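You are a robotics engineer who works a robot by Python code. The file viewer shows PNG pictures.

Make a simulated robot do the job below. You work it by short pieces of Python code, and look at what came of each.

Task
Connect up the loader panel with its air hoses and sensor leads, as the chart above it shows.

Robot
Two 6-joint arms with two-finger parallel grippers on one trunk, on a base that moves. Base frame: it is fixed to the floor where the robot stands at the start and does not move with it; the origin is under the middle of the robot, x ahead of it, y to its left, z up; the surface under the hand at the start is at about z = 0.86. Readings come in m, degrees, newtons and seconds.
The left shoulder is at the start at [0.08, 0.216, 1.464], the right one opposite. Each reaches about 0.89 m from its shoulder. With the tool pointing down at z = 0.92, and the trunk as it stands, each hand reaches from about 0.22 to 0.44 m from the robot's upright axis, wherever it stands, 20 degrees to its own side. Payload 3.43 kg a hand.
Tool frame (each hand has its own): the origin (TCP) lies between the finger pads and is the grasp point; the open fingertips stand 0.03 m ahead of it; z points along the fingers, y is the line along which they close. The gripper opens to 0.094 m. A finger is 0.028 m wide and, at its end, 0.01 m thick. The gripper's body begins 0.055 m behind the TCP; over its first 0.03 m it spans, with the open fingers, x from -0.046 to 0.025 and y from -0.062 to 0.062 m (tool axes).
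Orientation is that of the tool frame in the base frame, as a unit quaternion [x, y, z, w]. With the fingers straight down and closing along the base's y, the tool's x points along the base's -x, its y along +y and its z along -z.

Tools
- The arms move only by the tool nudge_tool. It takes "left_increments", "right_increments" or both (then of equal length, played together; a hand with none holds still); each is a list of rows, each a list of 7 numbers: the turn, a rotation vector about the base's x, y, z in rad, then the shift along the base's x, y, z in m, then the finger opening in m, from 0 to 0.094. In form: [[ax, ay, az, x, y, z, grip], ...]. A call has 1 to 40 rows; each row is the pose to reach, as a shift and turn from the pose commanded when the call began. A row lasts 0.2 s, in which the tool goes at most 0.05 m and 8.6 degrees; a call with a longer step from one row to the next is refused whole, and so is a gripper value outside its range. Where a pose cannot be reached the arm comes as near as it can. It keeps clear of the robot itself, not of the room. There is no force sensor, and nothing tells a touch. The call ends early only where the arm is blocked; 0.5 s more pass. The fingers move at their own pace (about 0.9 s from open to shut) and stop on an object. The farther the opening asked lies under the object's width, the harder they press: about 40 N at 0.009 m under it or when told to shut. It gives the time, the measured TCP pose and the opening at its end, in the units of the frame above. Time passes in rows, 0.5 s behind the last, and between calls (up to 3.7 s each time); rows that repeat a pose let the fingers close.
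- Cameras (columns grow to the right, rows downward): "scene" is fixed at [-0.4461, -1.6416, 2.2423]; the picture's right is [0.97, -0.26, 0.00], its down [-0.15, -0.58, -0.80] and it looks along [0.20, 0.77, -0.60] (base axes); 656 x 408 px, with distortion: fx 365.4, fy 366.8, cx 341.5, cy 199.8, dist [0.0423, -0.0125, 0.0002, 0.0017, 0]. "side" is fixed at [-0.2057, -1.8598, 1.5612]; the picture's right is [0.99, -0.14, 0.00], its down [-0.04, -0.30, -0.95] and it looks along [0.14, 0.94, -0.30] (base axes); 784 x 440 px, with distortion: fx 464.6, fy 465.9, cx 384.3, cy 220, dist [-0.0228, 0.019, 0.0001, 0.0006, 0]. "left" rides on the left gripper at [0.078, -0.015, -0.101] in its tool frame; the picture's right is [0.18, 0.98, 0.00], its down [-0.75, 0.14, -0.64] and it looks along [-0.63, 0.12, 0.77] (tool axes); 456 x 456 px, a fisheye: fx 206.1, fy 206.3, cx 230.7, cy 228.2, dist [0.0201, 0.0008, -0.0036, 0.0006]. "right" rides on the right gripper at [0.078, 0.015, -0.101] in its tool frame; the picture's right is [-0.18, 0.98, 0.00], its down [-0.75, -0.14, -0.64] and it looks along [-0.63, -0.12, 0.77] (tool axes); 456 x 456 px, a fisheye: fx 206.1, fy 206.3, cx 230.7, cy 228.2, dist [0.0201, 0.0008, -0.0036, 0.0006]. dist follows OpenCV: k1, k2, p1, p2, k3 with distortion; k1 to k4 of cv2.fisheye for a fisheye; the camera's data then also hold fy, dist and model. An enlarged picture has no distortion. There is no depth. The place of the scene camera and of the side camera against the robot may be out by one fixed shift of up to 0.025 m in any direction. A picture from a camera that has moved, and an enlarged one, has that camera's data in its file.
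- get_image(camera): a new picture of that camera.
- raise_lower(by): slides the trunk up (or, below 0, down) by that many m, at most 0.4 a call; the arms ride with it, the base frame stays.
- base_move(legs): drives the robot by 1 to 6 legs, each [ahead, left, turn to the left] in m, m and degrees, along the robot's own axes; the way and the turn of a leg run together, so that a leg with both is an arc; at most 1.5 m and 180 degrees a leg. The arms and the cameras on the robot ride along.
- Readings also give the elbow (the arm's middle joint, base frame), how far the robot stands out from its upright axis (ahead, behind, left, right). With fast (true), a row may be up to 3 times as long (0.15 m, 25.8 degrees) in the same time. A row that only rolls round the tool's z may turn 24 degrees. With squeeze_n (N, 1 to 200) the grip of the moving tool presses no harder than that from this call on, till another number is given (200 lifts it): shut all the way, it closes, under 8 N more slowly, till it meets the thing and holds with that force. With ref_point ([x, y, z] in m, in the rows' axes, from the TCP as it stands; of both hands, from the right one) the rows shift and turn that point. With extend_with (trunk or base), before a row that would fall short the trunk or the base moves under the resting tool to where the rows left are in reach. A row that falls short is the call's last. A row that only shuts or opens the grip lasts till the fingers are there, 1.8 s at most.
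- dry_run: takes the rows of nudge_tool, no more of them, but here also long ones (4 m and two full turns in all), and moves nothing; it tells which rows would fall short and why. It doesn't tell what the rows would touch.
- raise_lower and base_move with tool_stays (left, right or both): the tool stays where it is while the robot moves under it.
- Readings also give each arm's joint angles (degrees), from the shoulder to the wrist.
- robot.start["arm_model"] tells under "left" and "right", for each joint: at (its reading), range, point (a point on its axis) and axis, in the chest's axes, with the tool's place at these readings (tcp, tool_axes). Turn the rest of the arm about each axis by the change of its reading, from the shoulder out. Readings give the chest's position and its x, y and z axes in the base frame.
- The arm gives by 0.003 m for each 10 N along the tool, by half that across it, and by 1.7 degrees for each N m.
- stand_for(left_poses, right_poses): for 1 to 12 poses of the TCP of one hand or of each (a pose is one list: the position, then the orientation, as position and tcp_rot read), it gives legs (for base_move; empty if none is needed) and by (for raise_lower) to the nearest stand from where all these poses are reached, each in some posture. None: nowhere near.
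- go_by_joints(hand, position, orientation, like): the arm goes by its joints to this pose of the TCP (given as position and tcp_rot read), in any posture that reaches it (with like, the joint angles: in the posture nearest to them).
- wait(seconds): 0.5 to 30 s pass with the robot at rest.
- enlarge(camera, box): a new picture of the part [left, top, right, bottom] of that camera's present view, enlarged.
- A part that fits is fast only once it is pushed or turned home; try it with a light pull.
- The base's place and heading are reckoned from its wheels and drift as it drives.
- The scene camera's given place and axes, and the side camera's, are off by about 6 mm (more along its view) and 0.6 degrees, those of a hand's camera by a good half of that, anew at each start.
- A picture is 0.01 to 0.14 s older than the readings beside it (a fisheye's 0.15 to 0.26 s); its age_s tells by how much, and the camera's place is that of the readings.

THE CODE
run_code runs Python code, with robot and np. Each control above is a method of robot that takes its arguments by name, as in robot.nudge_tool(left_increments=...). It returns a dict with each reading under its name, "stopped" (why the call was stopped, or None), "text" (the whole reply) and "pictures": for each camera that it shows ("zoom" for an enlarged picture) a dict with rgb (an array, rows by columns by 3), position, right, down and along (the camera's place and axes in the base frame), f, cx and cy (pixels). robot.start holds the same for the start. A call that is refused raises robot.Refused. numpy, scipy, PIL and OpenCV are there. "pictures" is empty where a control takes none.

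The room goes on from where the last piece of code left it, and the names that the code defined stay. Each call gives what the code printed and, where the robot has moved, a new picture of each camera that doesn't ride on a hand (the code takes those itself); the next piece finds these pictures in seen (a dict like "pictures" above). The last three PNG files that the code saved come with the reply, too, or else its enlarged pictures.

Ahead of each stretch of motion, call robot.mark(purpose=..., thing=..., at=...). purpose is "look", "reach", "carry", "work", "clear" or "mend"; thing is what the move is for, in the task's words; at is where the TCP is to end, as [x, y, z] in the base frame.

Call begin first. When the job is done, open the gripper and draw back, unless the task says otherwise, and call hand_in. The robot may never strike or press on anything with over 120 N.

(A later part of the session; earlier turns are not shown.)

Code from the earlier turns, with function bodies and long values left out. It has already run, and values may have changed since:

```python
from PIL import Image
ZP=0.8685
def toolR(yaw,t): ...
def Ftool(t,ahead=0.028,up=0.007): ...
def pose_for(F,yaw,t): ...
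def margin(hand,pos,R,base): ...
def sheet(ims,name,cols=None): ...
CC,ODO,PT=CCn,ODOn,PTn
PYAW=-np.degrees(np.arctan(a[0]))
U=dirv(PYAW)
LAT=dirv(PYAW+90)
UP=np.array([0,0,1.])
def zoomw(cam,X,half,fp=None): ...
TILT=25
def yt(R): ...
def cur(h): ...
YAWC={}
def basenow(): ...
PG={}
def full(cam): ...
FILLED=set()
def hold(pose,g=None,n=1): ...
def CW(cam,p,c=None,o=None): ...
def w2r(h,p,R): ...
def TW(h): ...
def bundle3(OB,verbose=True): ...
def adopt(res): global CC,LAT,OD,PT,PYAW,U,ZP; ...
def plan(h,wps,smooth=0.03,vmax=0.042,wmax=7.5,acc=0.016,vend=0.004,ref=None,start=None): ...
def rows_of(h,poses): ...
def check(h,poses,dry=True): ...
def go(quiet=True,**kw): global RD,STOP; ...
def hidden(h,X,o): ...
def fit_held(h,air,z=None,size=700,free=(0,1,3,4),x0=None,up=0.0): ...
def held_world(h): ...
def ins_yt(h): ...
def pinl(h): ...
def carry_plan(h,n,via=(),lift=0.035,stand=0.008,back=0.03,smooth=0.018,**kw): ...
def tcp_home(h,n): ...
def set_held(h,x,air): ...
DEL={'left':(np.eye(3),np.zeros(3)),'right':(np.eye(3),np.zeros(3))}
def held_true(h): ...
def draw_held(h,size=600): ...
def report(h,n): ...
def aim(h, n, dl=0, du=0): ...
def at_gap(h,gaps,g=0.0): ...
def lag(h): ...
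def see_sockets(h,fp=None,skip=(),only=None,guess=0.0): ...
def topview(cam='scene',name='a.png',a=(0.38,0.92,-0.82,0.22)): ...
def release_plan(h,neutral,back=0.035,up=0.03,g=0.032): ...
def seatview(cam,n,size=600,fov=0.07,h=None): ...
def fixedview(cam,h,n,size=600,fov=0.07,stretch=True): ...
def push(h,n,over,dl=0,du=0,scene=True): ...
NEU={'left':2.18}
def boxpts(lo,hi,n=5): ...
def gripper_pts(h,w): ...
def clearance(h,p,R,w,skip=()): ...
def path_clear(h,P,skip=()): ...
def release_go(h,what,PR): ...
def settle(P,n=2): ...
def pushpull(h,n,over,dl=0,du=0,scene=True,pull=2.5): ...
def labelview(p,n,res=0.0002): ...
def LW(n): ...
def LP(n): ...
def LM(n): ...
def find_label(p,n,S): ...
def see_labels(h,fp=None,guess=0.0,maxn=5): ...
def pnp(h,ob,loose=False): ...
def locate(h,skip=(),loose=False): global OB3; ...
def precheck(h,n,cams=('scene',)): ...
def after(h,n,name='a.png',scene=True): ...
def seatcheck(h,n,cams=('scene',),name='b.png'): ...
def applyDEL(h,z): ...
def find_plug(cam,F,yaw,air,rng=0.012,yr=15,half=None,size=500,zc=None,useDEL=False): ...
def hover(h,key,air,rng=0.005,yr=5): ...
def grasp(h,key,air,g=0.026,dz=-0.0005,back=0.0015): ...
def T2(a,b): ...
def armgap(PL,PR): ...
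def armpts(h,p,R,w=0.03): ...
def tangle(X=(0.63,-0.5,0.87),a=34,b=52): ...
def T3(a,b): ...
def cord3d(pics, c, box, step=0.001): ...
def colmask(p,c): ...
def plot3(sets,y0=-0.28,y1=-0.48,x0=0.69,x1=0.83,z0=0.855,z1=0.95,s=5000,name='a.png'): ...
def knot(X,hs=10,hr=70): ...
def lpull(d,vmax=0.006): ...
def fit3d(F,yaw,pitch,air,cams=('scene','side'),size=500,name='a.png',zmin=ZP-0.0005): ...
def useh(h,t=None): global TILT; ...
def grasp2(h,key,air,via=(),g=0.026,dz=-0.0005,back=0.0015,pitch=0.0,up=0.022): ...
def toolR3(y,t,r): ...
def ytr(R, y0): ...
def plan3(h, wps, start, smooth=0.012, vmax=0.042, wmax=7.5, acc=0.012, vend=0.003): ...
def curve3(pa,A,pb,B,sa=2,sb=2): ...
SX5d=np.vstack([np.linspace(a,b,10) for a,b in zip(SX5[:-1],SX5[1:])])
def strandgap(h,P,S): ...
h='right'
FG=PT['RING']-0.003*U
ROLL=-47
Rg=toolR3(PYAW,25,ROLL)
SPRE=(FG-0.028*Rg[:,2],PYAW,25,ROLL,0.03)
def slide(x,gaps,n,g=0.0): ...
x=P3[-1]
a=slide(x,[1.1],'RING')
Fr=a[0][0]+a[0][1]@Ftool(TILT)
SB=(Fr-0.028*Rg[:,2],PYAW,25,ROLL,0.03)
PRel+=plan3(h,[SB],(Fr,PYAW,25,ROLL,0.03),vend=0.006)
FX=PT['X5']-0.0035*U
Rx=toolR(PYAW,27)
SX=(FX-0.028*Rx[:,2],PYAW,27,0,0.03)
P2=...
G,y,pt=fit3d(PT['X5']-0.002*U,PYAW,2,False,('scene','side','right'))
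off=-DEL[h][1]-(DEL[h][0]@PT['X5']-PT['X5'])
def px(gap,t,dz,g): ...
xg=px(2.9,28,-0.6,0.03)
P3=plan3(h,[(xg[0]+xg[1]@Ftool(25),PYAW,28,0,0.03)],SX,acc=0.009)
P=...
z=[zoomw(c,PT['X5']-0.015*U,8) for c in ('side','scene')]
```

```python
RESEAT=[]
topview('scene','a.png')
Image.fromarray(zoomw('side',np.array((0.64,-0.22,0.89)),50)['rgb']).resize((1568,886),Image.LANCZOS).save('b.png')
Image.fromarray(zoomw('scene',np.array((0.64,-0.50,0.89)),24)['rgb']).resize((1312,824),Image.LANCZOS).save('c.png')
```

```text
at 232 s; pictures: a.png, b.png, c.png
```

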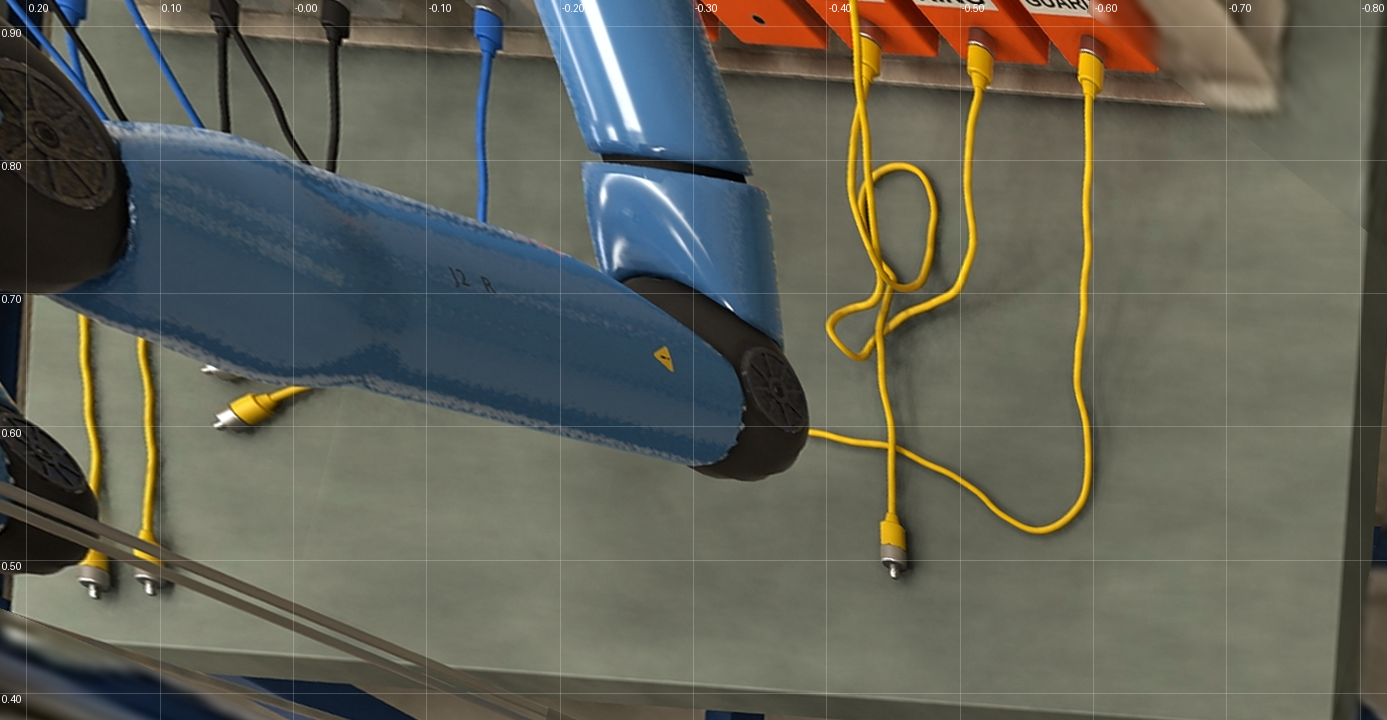

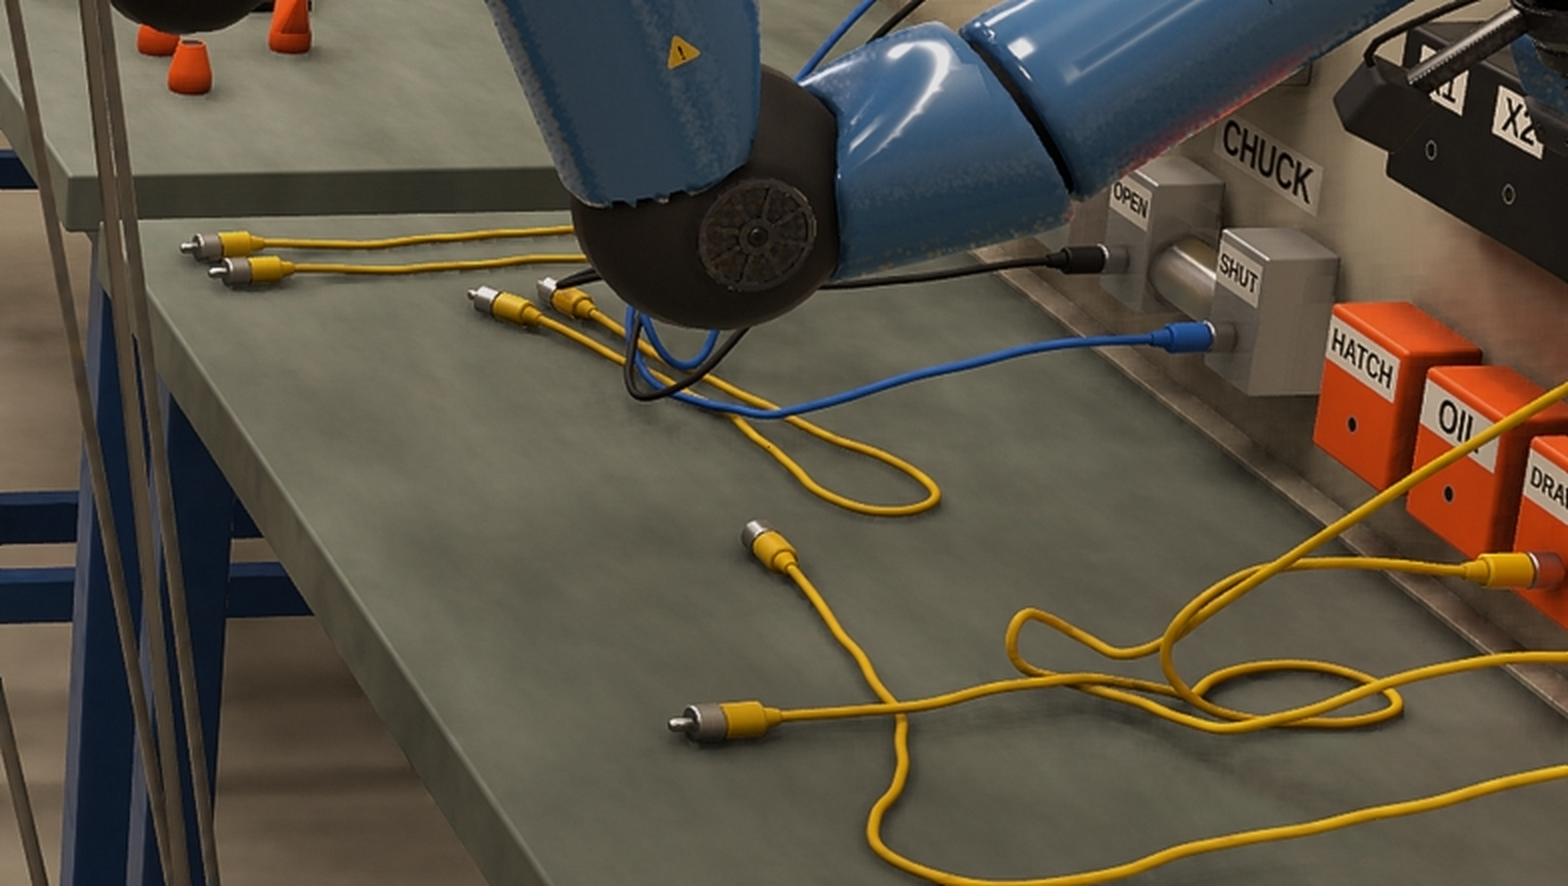

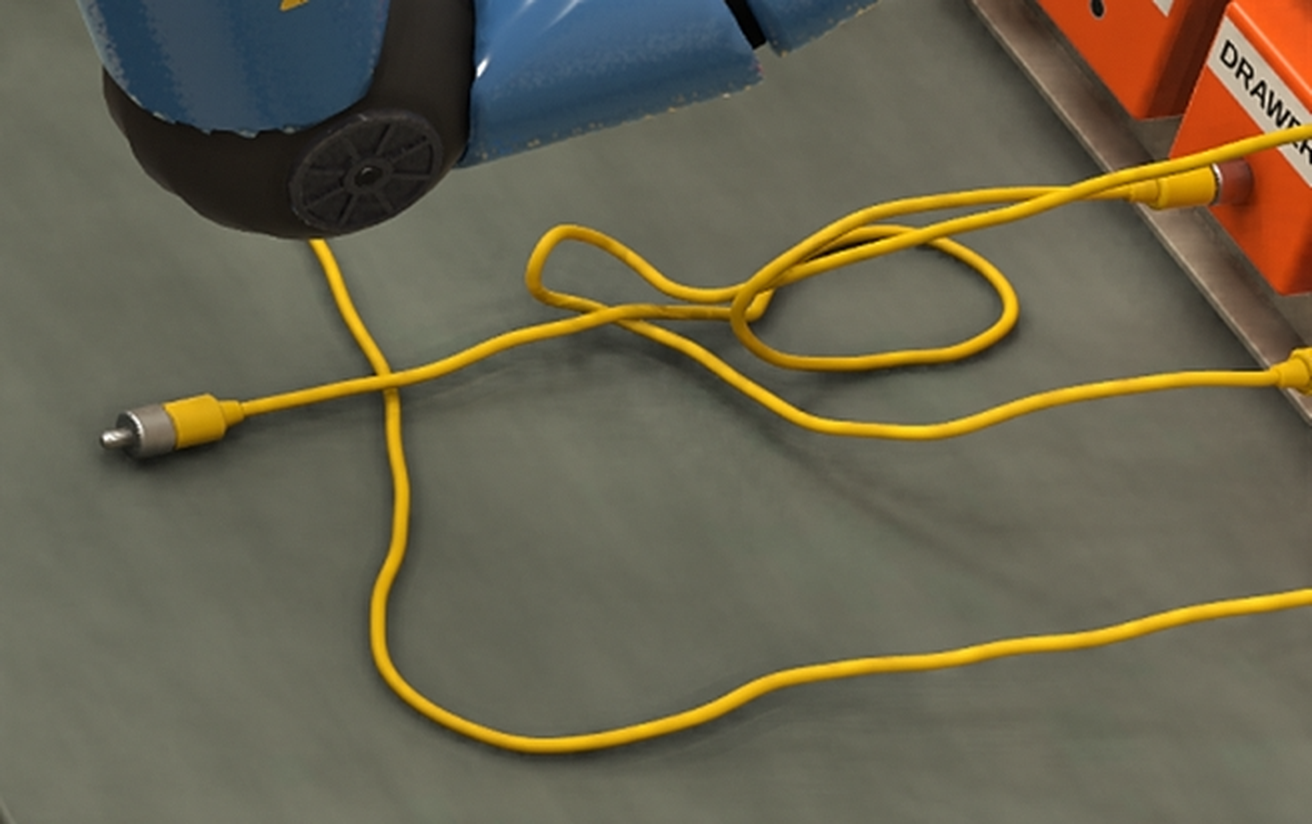

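```python
h='right'; useh(h,25)
F,y,im=find_plug('side',(0.606,-0.272),85,False); PG['Ye1']=(F,y)
a=[px(1.5,25,0,0.0)]; PRel=a+hold(a[0],0.03); Fr=a[0][0]+a[0][1]@Ftool(TILT)
PRel+=plan(h,[(Fr-U*0.035+UP*0.025,PYAW,25,0.03)],start=PRel[-1],acc=0.012,vend=0.008)
P2=settle(plan(h,[((0.70,-0.46,1.06),30,27,0.03),((0.615,-0.30,0.95),75,25,0.03),(F+UP*0.035,y,25,0.03)],smooth=0.025,start=PRel[-1]),2)
assert check(h,PRel+P2); path_clear(h,P2); strandgap(h,P2,SX5d); armgap([TW('left')],P2)
release_go(h,'sensor lead plug in X5',PRel)
robot.mark(purpose='reach',thing='free plug of the GUARD lead (for X3)',at=pose_for(F,y,25)[0].tolist())
go(right=P2)
hover(h,'Ye1',False)
sheet([seatview(c,'X5',500) for c in ('side','scene')],'b.png')
```

```text
side plug [ 0.6068 -0.2714  0.8666] 86.6
right 22 rows; least joint margin 9.4 at row 4 [   2.   15.    0.  115.   -1. -106.    1.]
every row is in reach
clear mm: {'X5': (np.float64(21.2), 0)}
strand gap mm [ 32.  29.  39.  57.  74.  87.  94. 100. 108. 121. 137. 139. 129. 118. 114. 114. 114.]
least gap between arms mm 232 at row 14
right t 233.4 err mm [ 0.1  0.1 -1.1] deg [-0.21  0.16  0.04] width 0.0297 q [1.8, 15.4, 0.0, 114.9, 0.6, -105.3, -1.5] chest z 1.4625 stopped None
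right t 237.0 err mm [-0.7  2.  -0.1] deg [-0.15  0.04 -0.03] width 0.0297 q [-30.9, -0.2, 0.0, 99.2, 21.5, -86.2, -58.9] chest z 1.4625 stopped None
  sockets used: ['HATCH']
  labels used: ['CS']
pnp deg [-0.19 -0.03  0.09] mm along,left,up [0.07 0.34 0.17] res [0.5 0.7]
right plug [ 0.6063 -0.272   0.8666] 87.8
moved by [-0.5 -0.5  0. ] 1.2
at 237 s; pictures: scene, side, a.png, b.png
```

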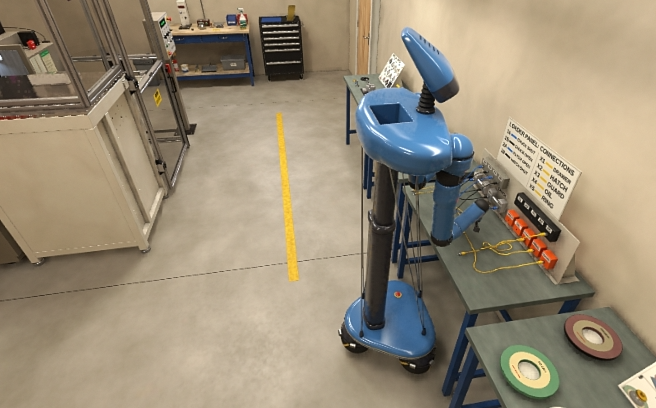

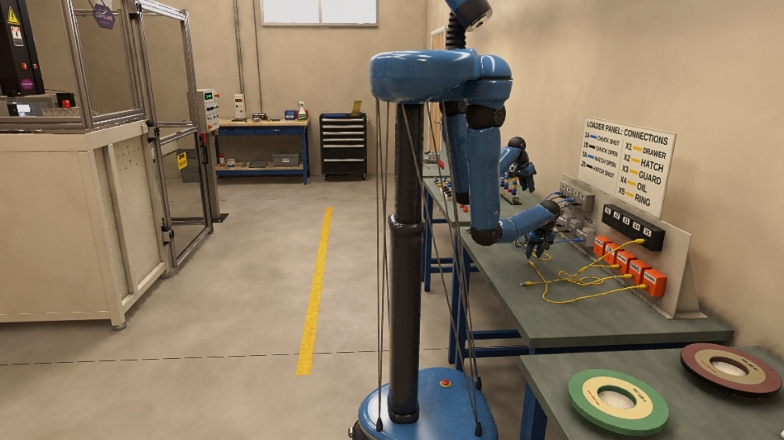

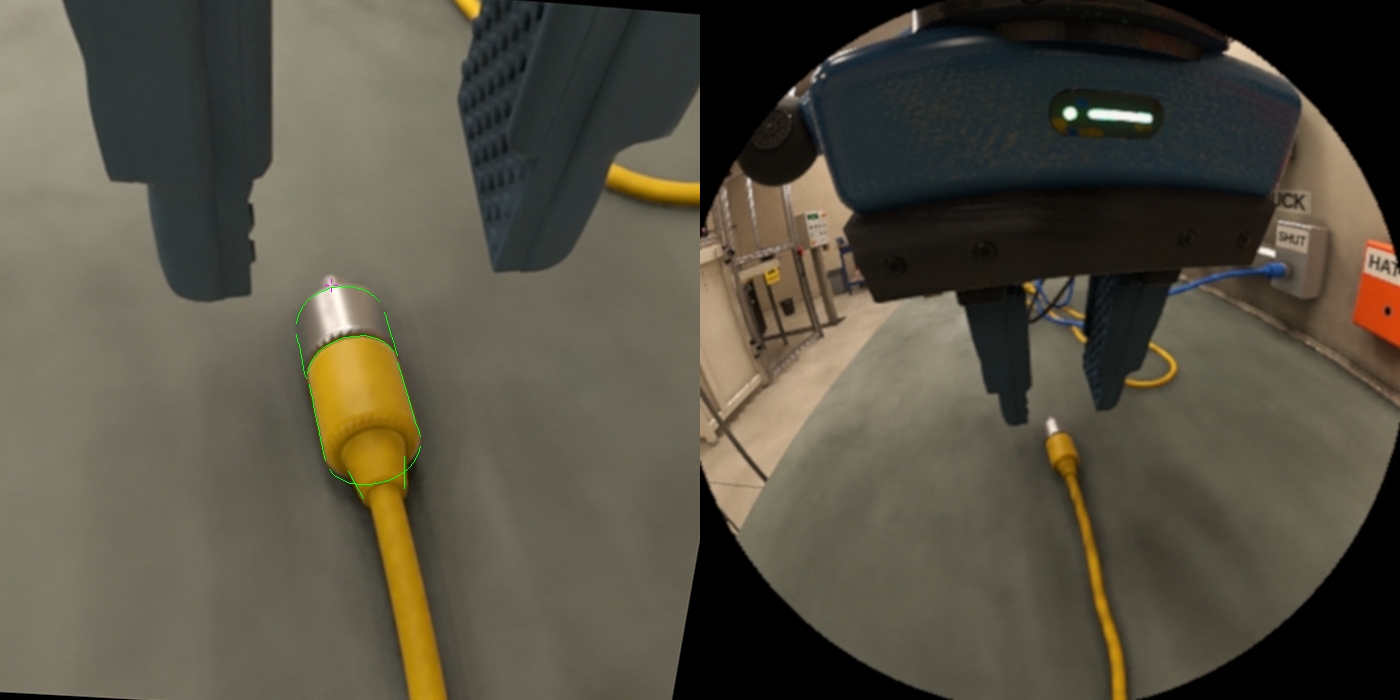

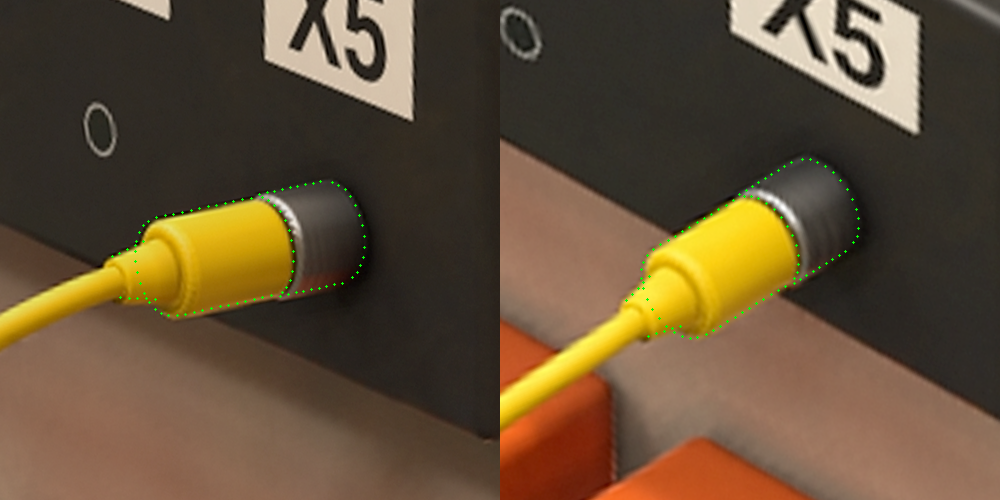

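```python
grasp('right','Ye1',False,g=0.03,dz=-0.0006,back=0.001)
```

```text
right t 239.0 err mm [ 0.6 -0.   1. ] deg [-0.17 -0.03 -0.18] width 0.0125 q [-30.2, -0.1, 0.0, 92.8, 22.0, -81.0, -63.0] chest z 1.4625 stopped None
  sockets used: []
  labels used: ['CS']
pnp deg [ 0.05 -0.13 -0.04] mm along,left,up [ 0.1  -0.16  0.66] res [0.3]
up by landmarks -0.09
held right along,left,up mm, yaw,pitch deg [ 2.64 -0.01 -0.09 -1.49  1.63] score 2.584
held right along,left,up mm, yaw,pitch deg [ 2.6   0.09 -0.09  0.    0.6 ] score 2.448
at 239 s; pictures: scene, side, a.png
```

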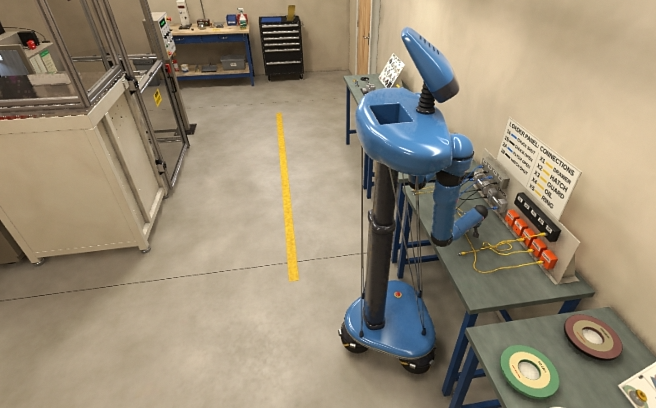

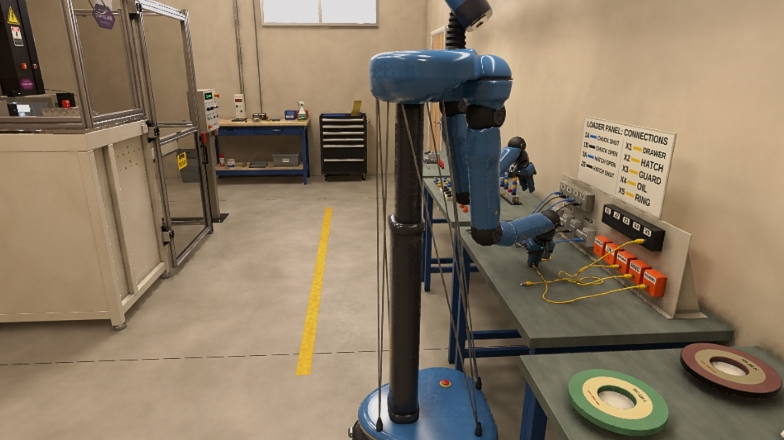

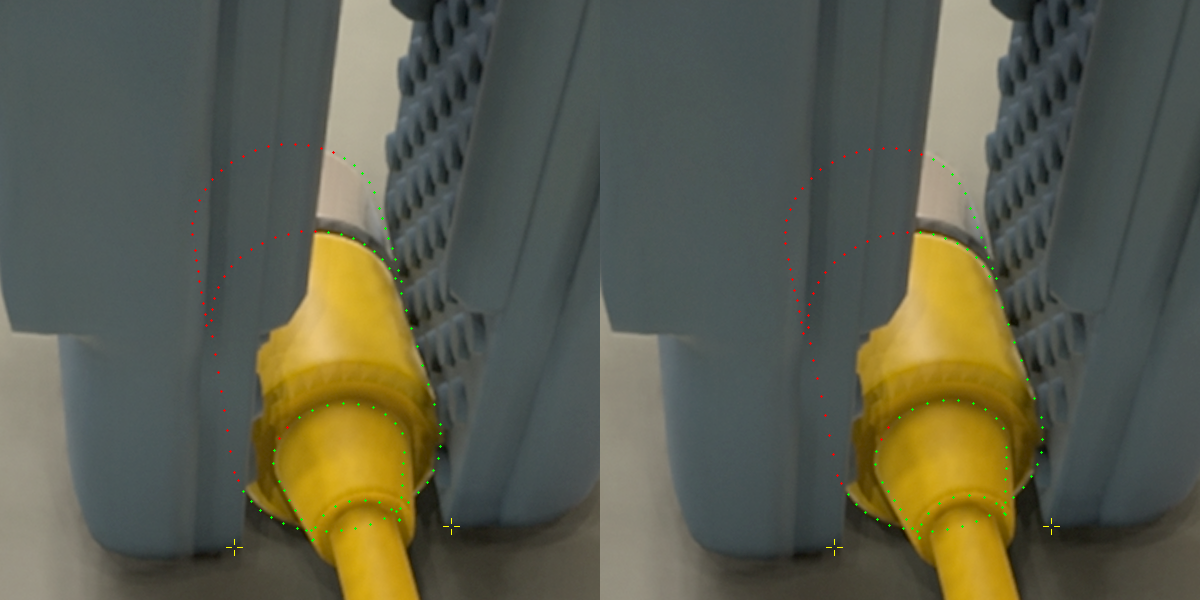

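```python
set_held(h,[2.5,-0.1,-0.15,0,0.6],False)
P=settle(carry_plan(h,'X3',via=[((0.61,-0.335,1.0),55,29),((0.68,-0.44,1.07),15,29)],lift=0.03,back=0.035,smooth=0.025,acc=0.011,vend=0.002),2)
assert check(h,P); path_clear(h,P); strandgap(h,P,SX5d); armgap([TW('left')],P)
robot.mark(purpose='carry',thing='GUARD lead plug to X3',at=tcp_home(h,'X3'))
go(right=P)
precheck(h,'X3',('scene','side'))
Image.fromarray(zoomw('side',np.array((0.66,-0.50,0.93)),46)['rgb']).resize((1568,886),Image.LANCZOS).save('b.png')
```

```text
right 21 rows; least joint margin 12.1 at row 14 [ -16.   10.    0.  118.    5. -103.  -10.]
every row is in reach
clear mm: {'up': (np.float64(22.1), 18)}
strand gap mm [102. 109. 126. 135. 144. 154. 154. 147. 141. 136. 132. 126. 111.  92.  81.  78.  79.  82.  83.  83.  83.]
least gap between arms mm 237 at row 2
right t 243.4 err mm [0.8 0.  1.1] deg [-0.01  0.03  0.09] width 0.0125 q [-14.4, 18.0, 0.0, 106.3, -6.1, -100.5, 12.1] chest z 1.4625 stopped None
reading minus command along,left,up [0.8 0.1 1.1]
  sockets used: ['X1', 'X2', 'X4', 'HATCH', 'OIL']
  labels used: ['X2', 'X1']
pnp deg [-0.17  0.14 -0.01] mm along,left,up [-0.28 -0.18  1.33] res [0.9 0.6 0.5 0.9 0.4 0.6 0.3]
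tip vs X3 along,left,up mm [-8.34 -0.27  1.25] axis yaw,pitch [-0.01 -0.13]
at 243 s; pictures: scene, side, a.png, b.png
```

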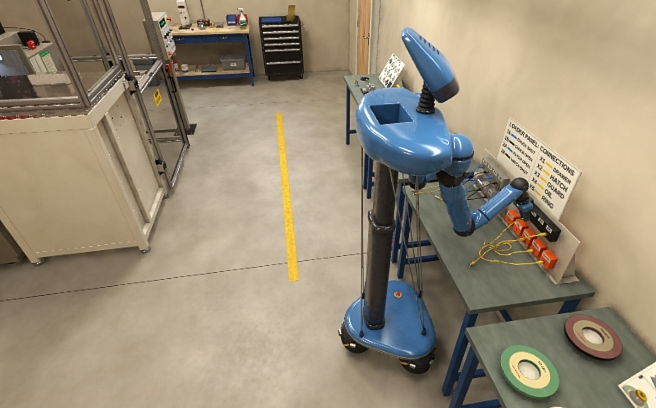

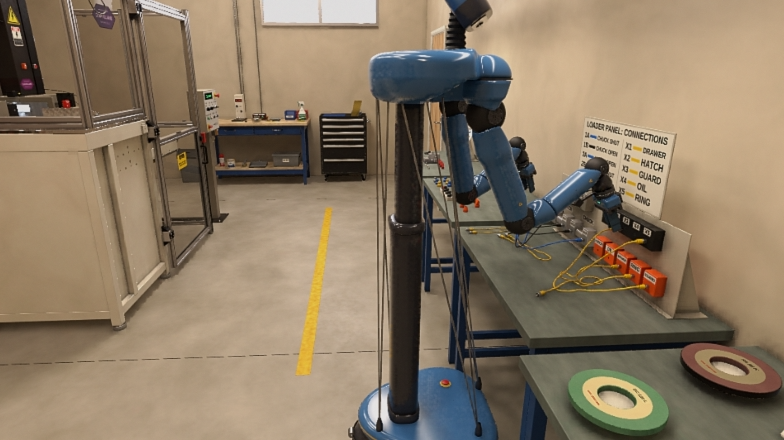

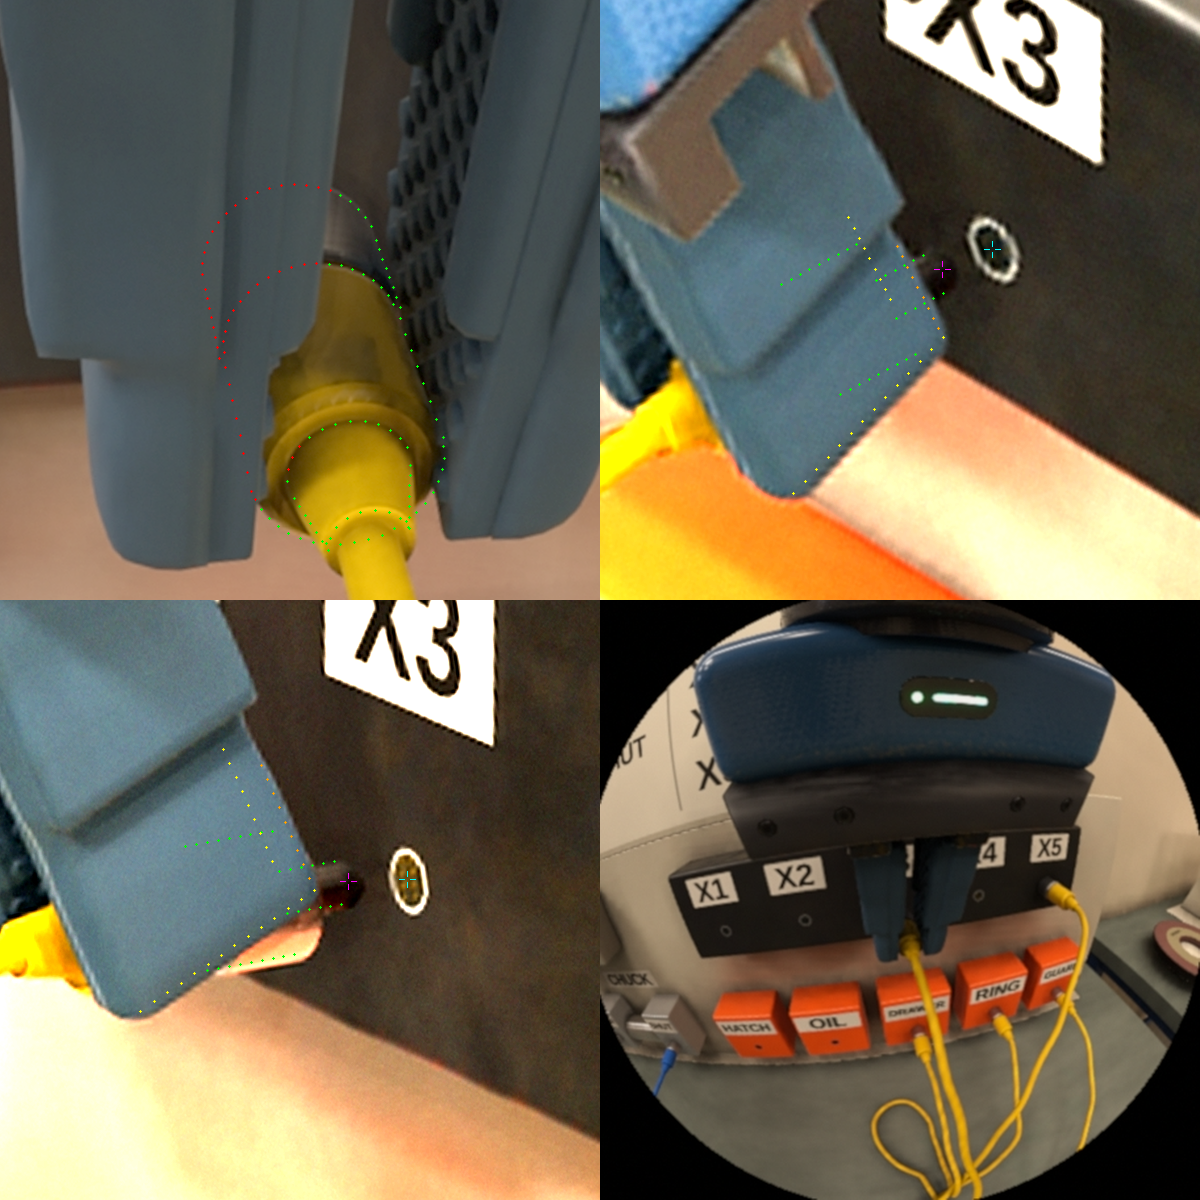

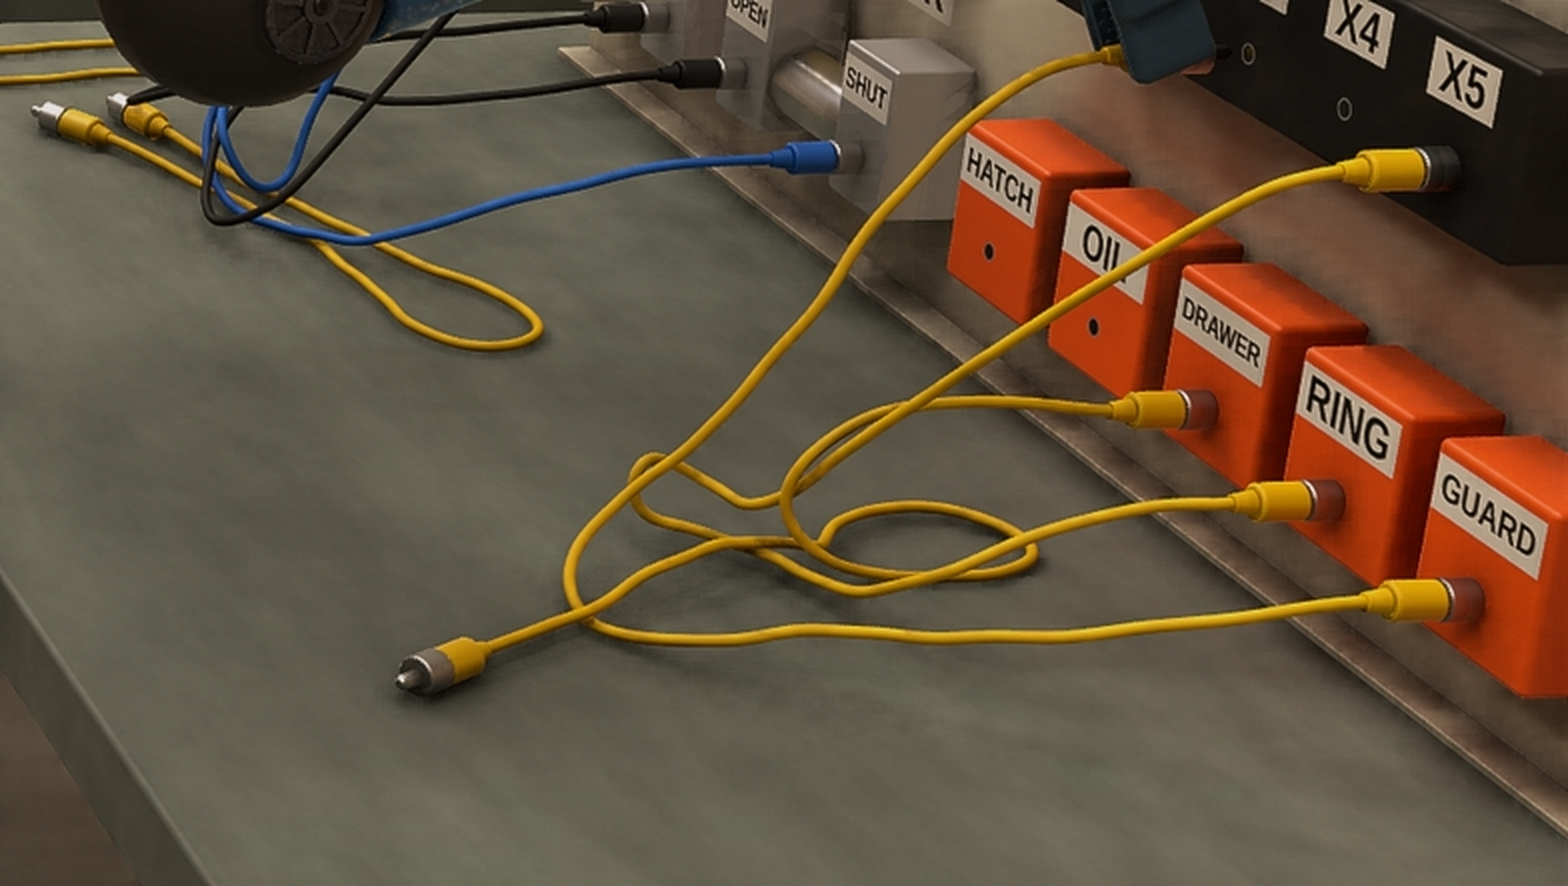

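```python
robot.mark(purpose='work',thing='GUARD lead plug into X3',at=tcp_home('right','X3'))
ob=pushpull('right','X3',6.5,du=0.4,scene=('scene','side'),pull=2.6)
```

```text
right t 246.3 err mm [ 3.3 -0.9 -0.2] deg [-0.3  -0.09 -0.22] width 0.0125 q [-14.0, 19.9, 0.0, 103.1, -6.1, -99.1, 11.9] chest z 1.4625 stopped None
reading minus command along,left,up [ 3.4 -0.6 -0.2]
  sockets used: ['X1', 'X2', 'X4', 'HATCH', 'OIL']
  labels used: ['X2', 'X4']
pnp deg [-0.26  0.36 -0.13] mm along,left,up [ 2.04 -0.08  1.05] res [1.3 0.8 1.1 1.  0.7 2.  1.5]
tip vs X3 along,left,up mm [ 8.28 -0.03  0.01] axis yaw,pitch [-0.12 -0.21]
gap of ferrule mm 0.72
at 246 s; pictures: scene, side, a.png
```

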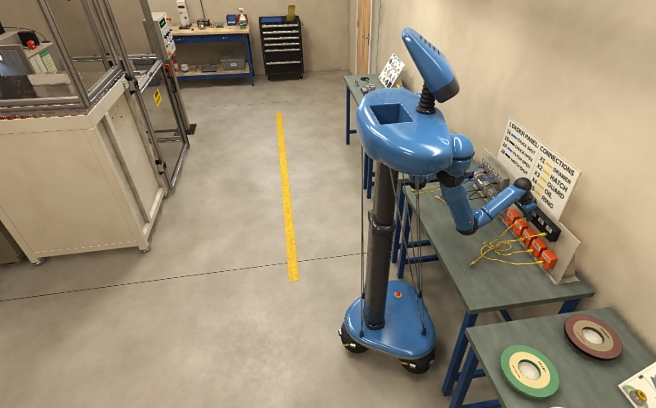

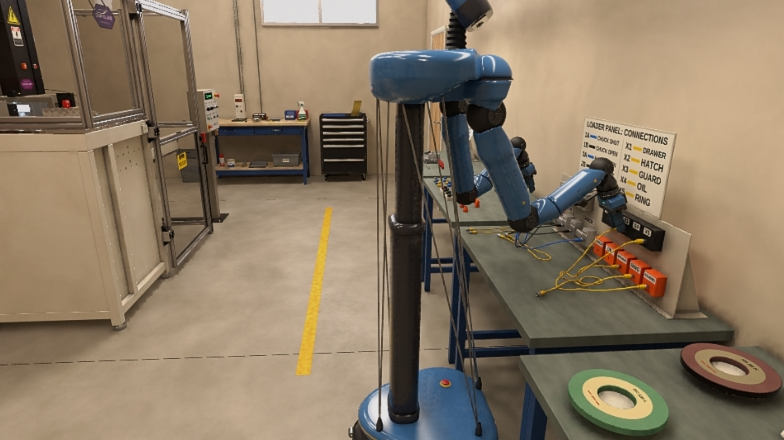

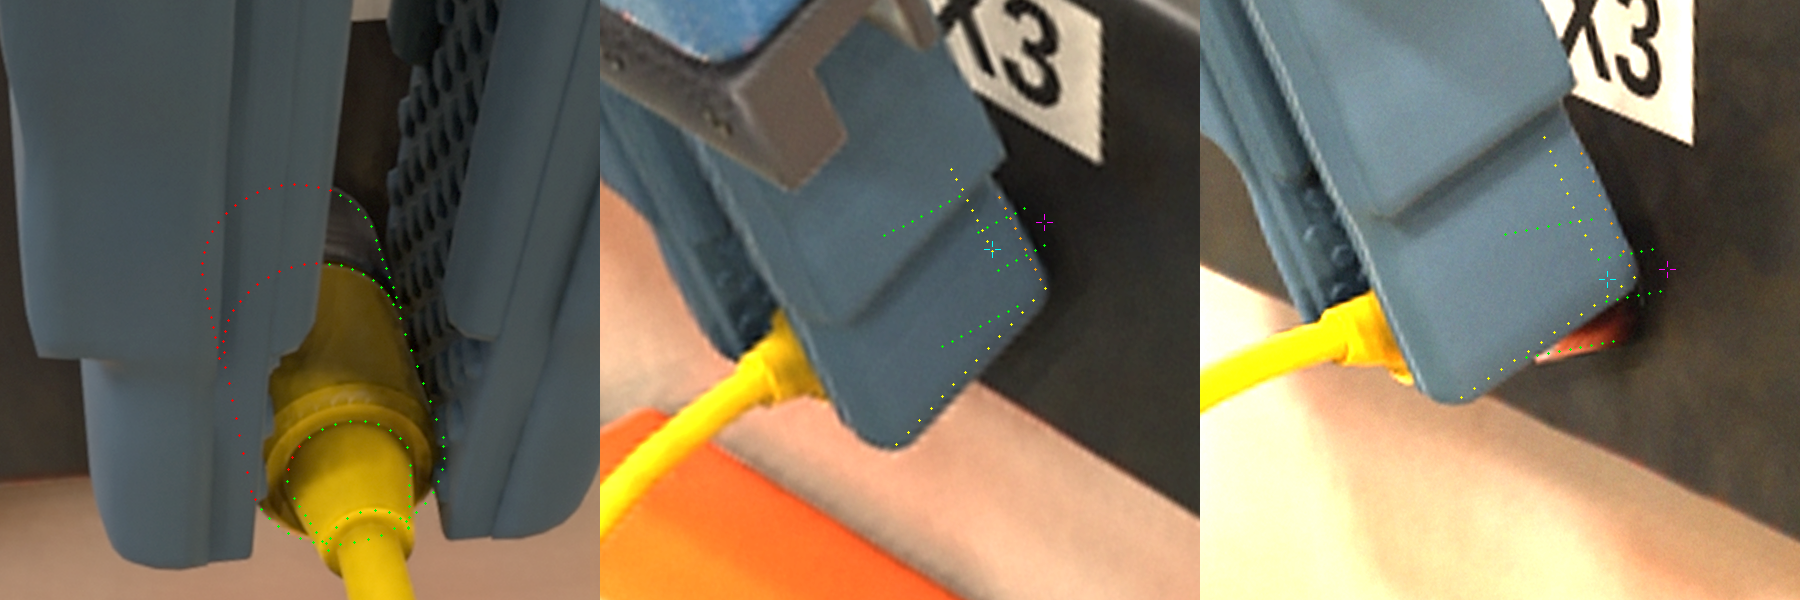

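```python
FILLED.add('X3'); h='right'; useh(h,25)
a=at_gap(h,[NEU[h]+0.5]); PR=a+hold(a[0],0.03); y0,t0=yt(a[0][1]); Fh=a[0][0]+a[0][1]@Ftool(TILT)
PR+=plan(h,[(Fh-U*0.04+UP*0.028,y0,t0,0.03),((0.72,-0.58,1.085),-20,28,0.03),((0.64,-0.70,1.03),-50,25,0.03)],start=PR[-1],acc=0.012,smooth=0.02)
assert check(h,PR); path_clear(h,PR,skip=('X3',)); strandgap(h,PR,SX5d)
release_go(h,'GUARD lead plug in X3',PR)
sheet([seatview(c,'X3',500) for c in ('side','scene')],'c.png')
ps=zoomw('scene',np.array([0.64,-0.05,0.87]),22); pd=zoomw('side',np.array([0.64,-0.05,0.89]),24)
Image.fromarray(ps['rgb']).resize((1312,824),Image.LANCZOS).save('a.png'); Image.fromarray(pd['rgb']).resize((1568,886),Image.LANCZOS).save('b.png')
```

```text
right 14 rows; least joint margin 8.0 at row 5 [ -11.   10.    0.  122.    9. -107.  -14.]
every row is in reach
clear mm: {'up': (np.float64(5.6), 1)}
strand gap mm [ 88.  81.  81.  81.  72.  56.  60.  62.  74.  96. 114. 128. 138. 141.]
right t 249.8 err mm [ 0.4 -0.6  1.6] deg [-0.19 -0.11  0.02] width 0.0305 q [9.3, -4.8, 0.0, 128.2, -15.1, -102.3, 30.6] chest z 1.4627 stopped None
at 250 s; pictures: scene, side, c.png, a.png, b.png
```

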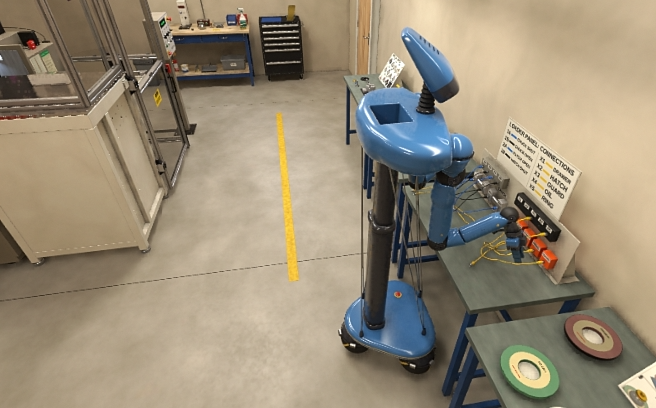

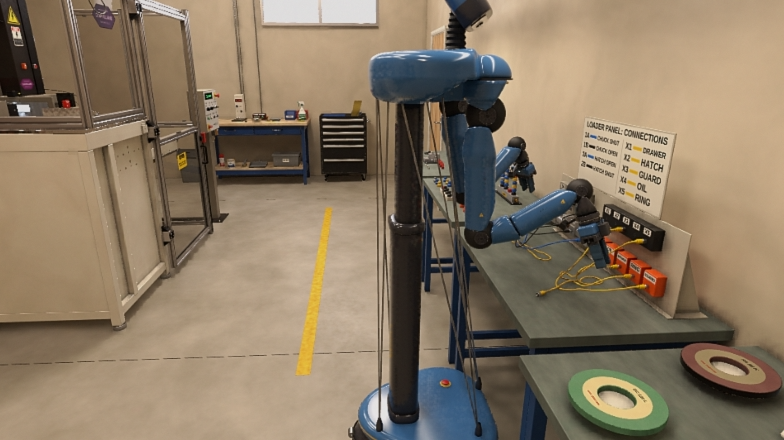

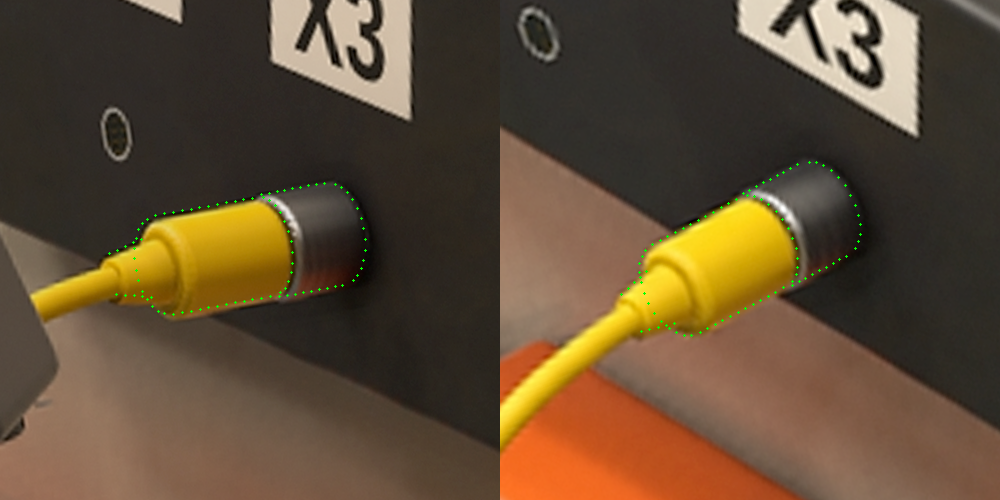

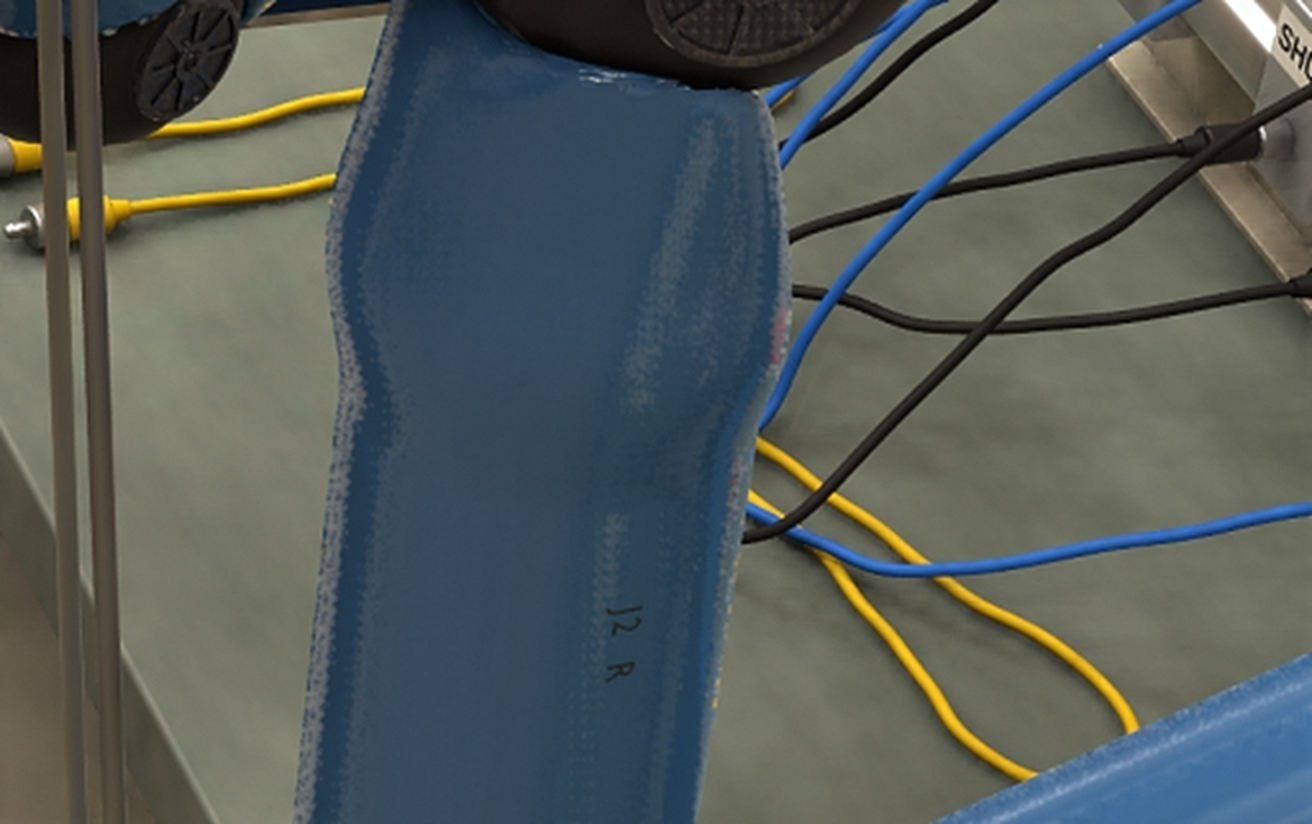

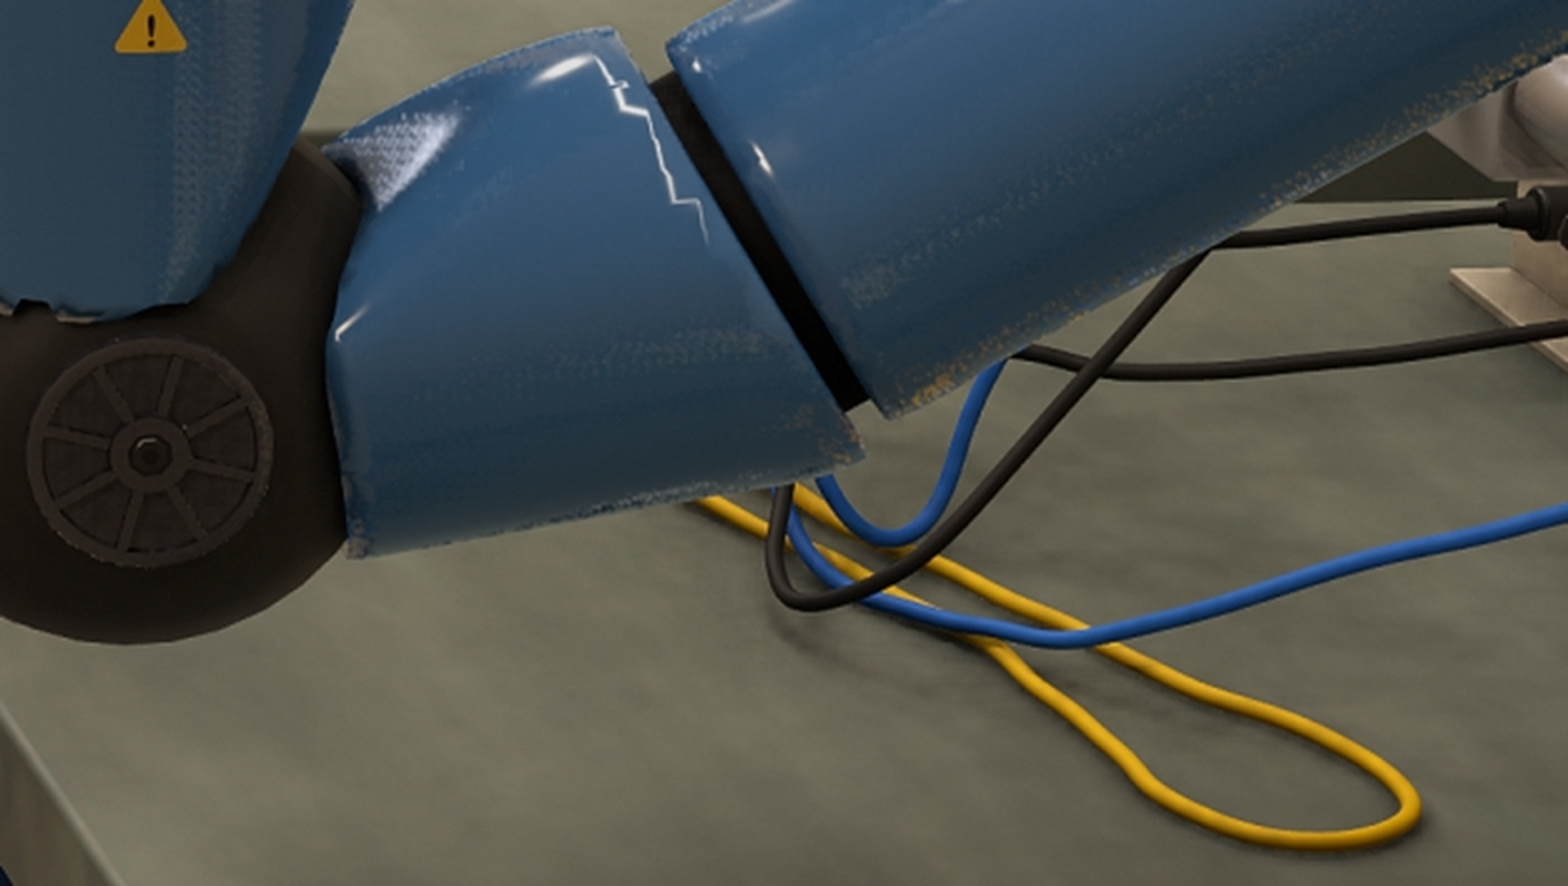

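```python
h='left'; useh(h,25)
print(PT.get('Yd1'),PT.get('Yd2'),PG.get('Yd1'),PG.get('Yd2'))
F=np.array([0.606,0.047,ZP]); y=108; PG['Yd1']=(F,y)
P=settle(plan(h,[((0.665,0.075,1.0),70,25,0.03),(F+UP*0.065,y,20,0.03)],smooth=0.025),2)
ok=check(h,P); print(np.round([margin(h,*w2r(h,x[0],x[1]),basenow())[0] for x in P],1))
for t in (25,30):
    p,R=pose_for(F,y,t); print(t,margin(h,*w2r(h,p,R),basenow()))
    p,R=pose_for(PT['OIL']+0.006*U,PYAW,t); print('OIL',t,margin(h,*w2r(h,p,R),basenow()),{k:round(v*1000,1) for k,v in clearance(h,p,R,0.03).items() if v<0.03})
if ok:
    robot.mark(purpose='reach',thing='sensor lead plug (for OIL)',at=pose_for(F,y,25)[0].tolist())
    go(left=P); locate(h)
    pl=applyDEL(h,zoomw(h,np.array([0.63,0.03,0.875]),70)); Image.fromarray(np.rot90(pl['rgb'],2)).resize((912,912),Image.LANCZOS).save('a.png')
    Image.fromarray(np.rot90(full(h)['rgb'],2)).resize((912,912),Image.LANCZOS).save('b.png')
```

```text
[0.6017 0.0543 0.8667] [0.6414 0.0635 0.8667] (array([0.6021, 0.0417, 0.8685]), np.float64(99.49442802775773)) (array([0.6421, 0.051 , 0.8685]), np.float64(101.96828693812223))
left 16 rows; least joint margin 7.6 at row 13 [  16.   -4.    0.  110.  -21. -107.   90.]
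every row is in reach
[12.3 13.  13.7 14.1 14.1 13.8 13.1 11.9 10.5  9.3  8.4  7.9  7.7  7.6  7.6  7.6]
25 (np.float64(18.31624662605762), array([ 12.8394,  -3.7997,   0.    ,  96.8649, -24.8322, -96.6838,  97.118 ]))
OIL 25 (np.float64(41.744863660419654), array([-30.3757,  25.7374,   0.    ,  69.0359, -12.8755, -73.2551,  31.6978])) {'low': np.float64(0.0), 'up': np.float64(9.2), 'X3': np.float64(8.9)}
30 (np.float64(17.495146666082178), array([  9.6791,  -3.1421,   0.    ,  94.6696, -29.5058, -97.5049, 100.0439]))
OIL 30 (np.float64(45.51191444496503), array([-31.473 ,  22.8064,   0.    ,  72.1406, -16.1599, -69.4881,  33.6808])) {'low': np.float64(0.0), 'up': np.float64(17.4), 'X3': np.float64(14.9)}
left t 253.0 err mm [-1.8  0.5  0.2] deg [-0.04  0.05  0.13] width 0.0304 q [16.5, -3.7, 0.0, 109.9, -20.7, -107.2, 89.8] chest z 1.4627 stopped None
  sockets used: []
  labels used: []
no landmarks seen
at 253 s; pictures: scene, side, a.png, b.png
```

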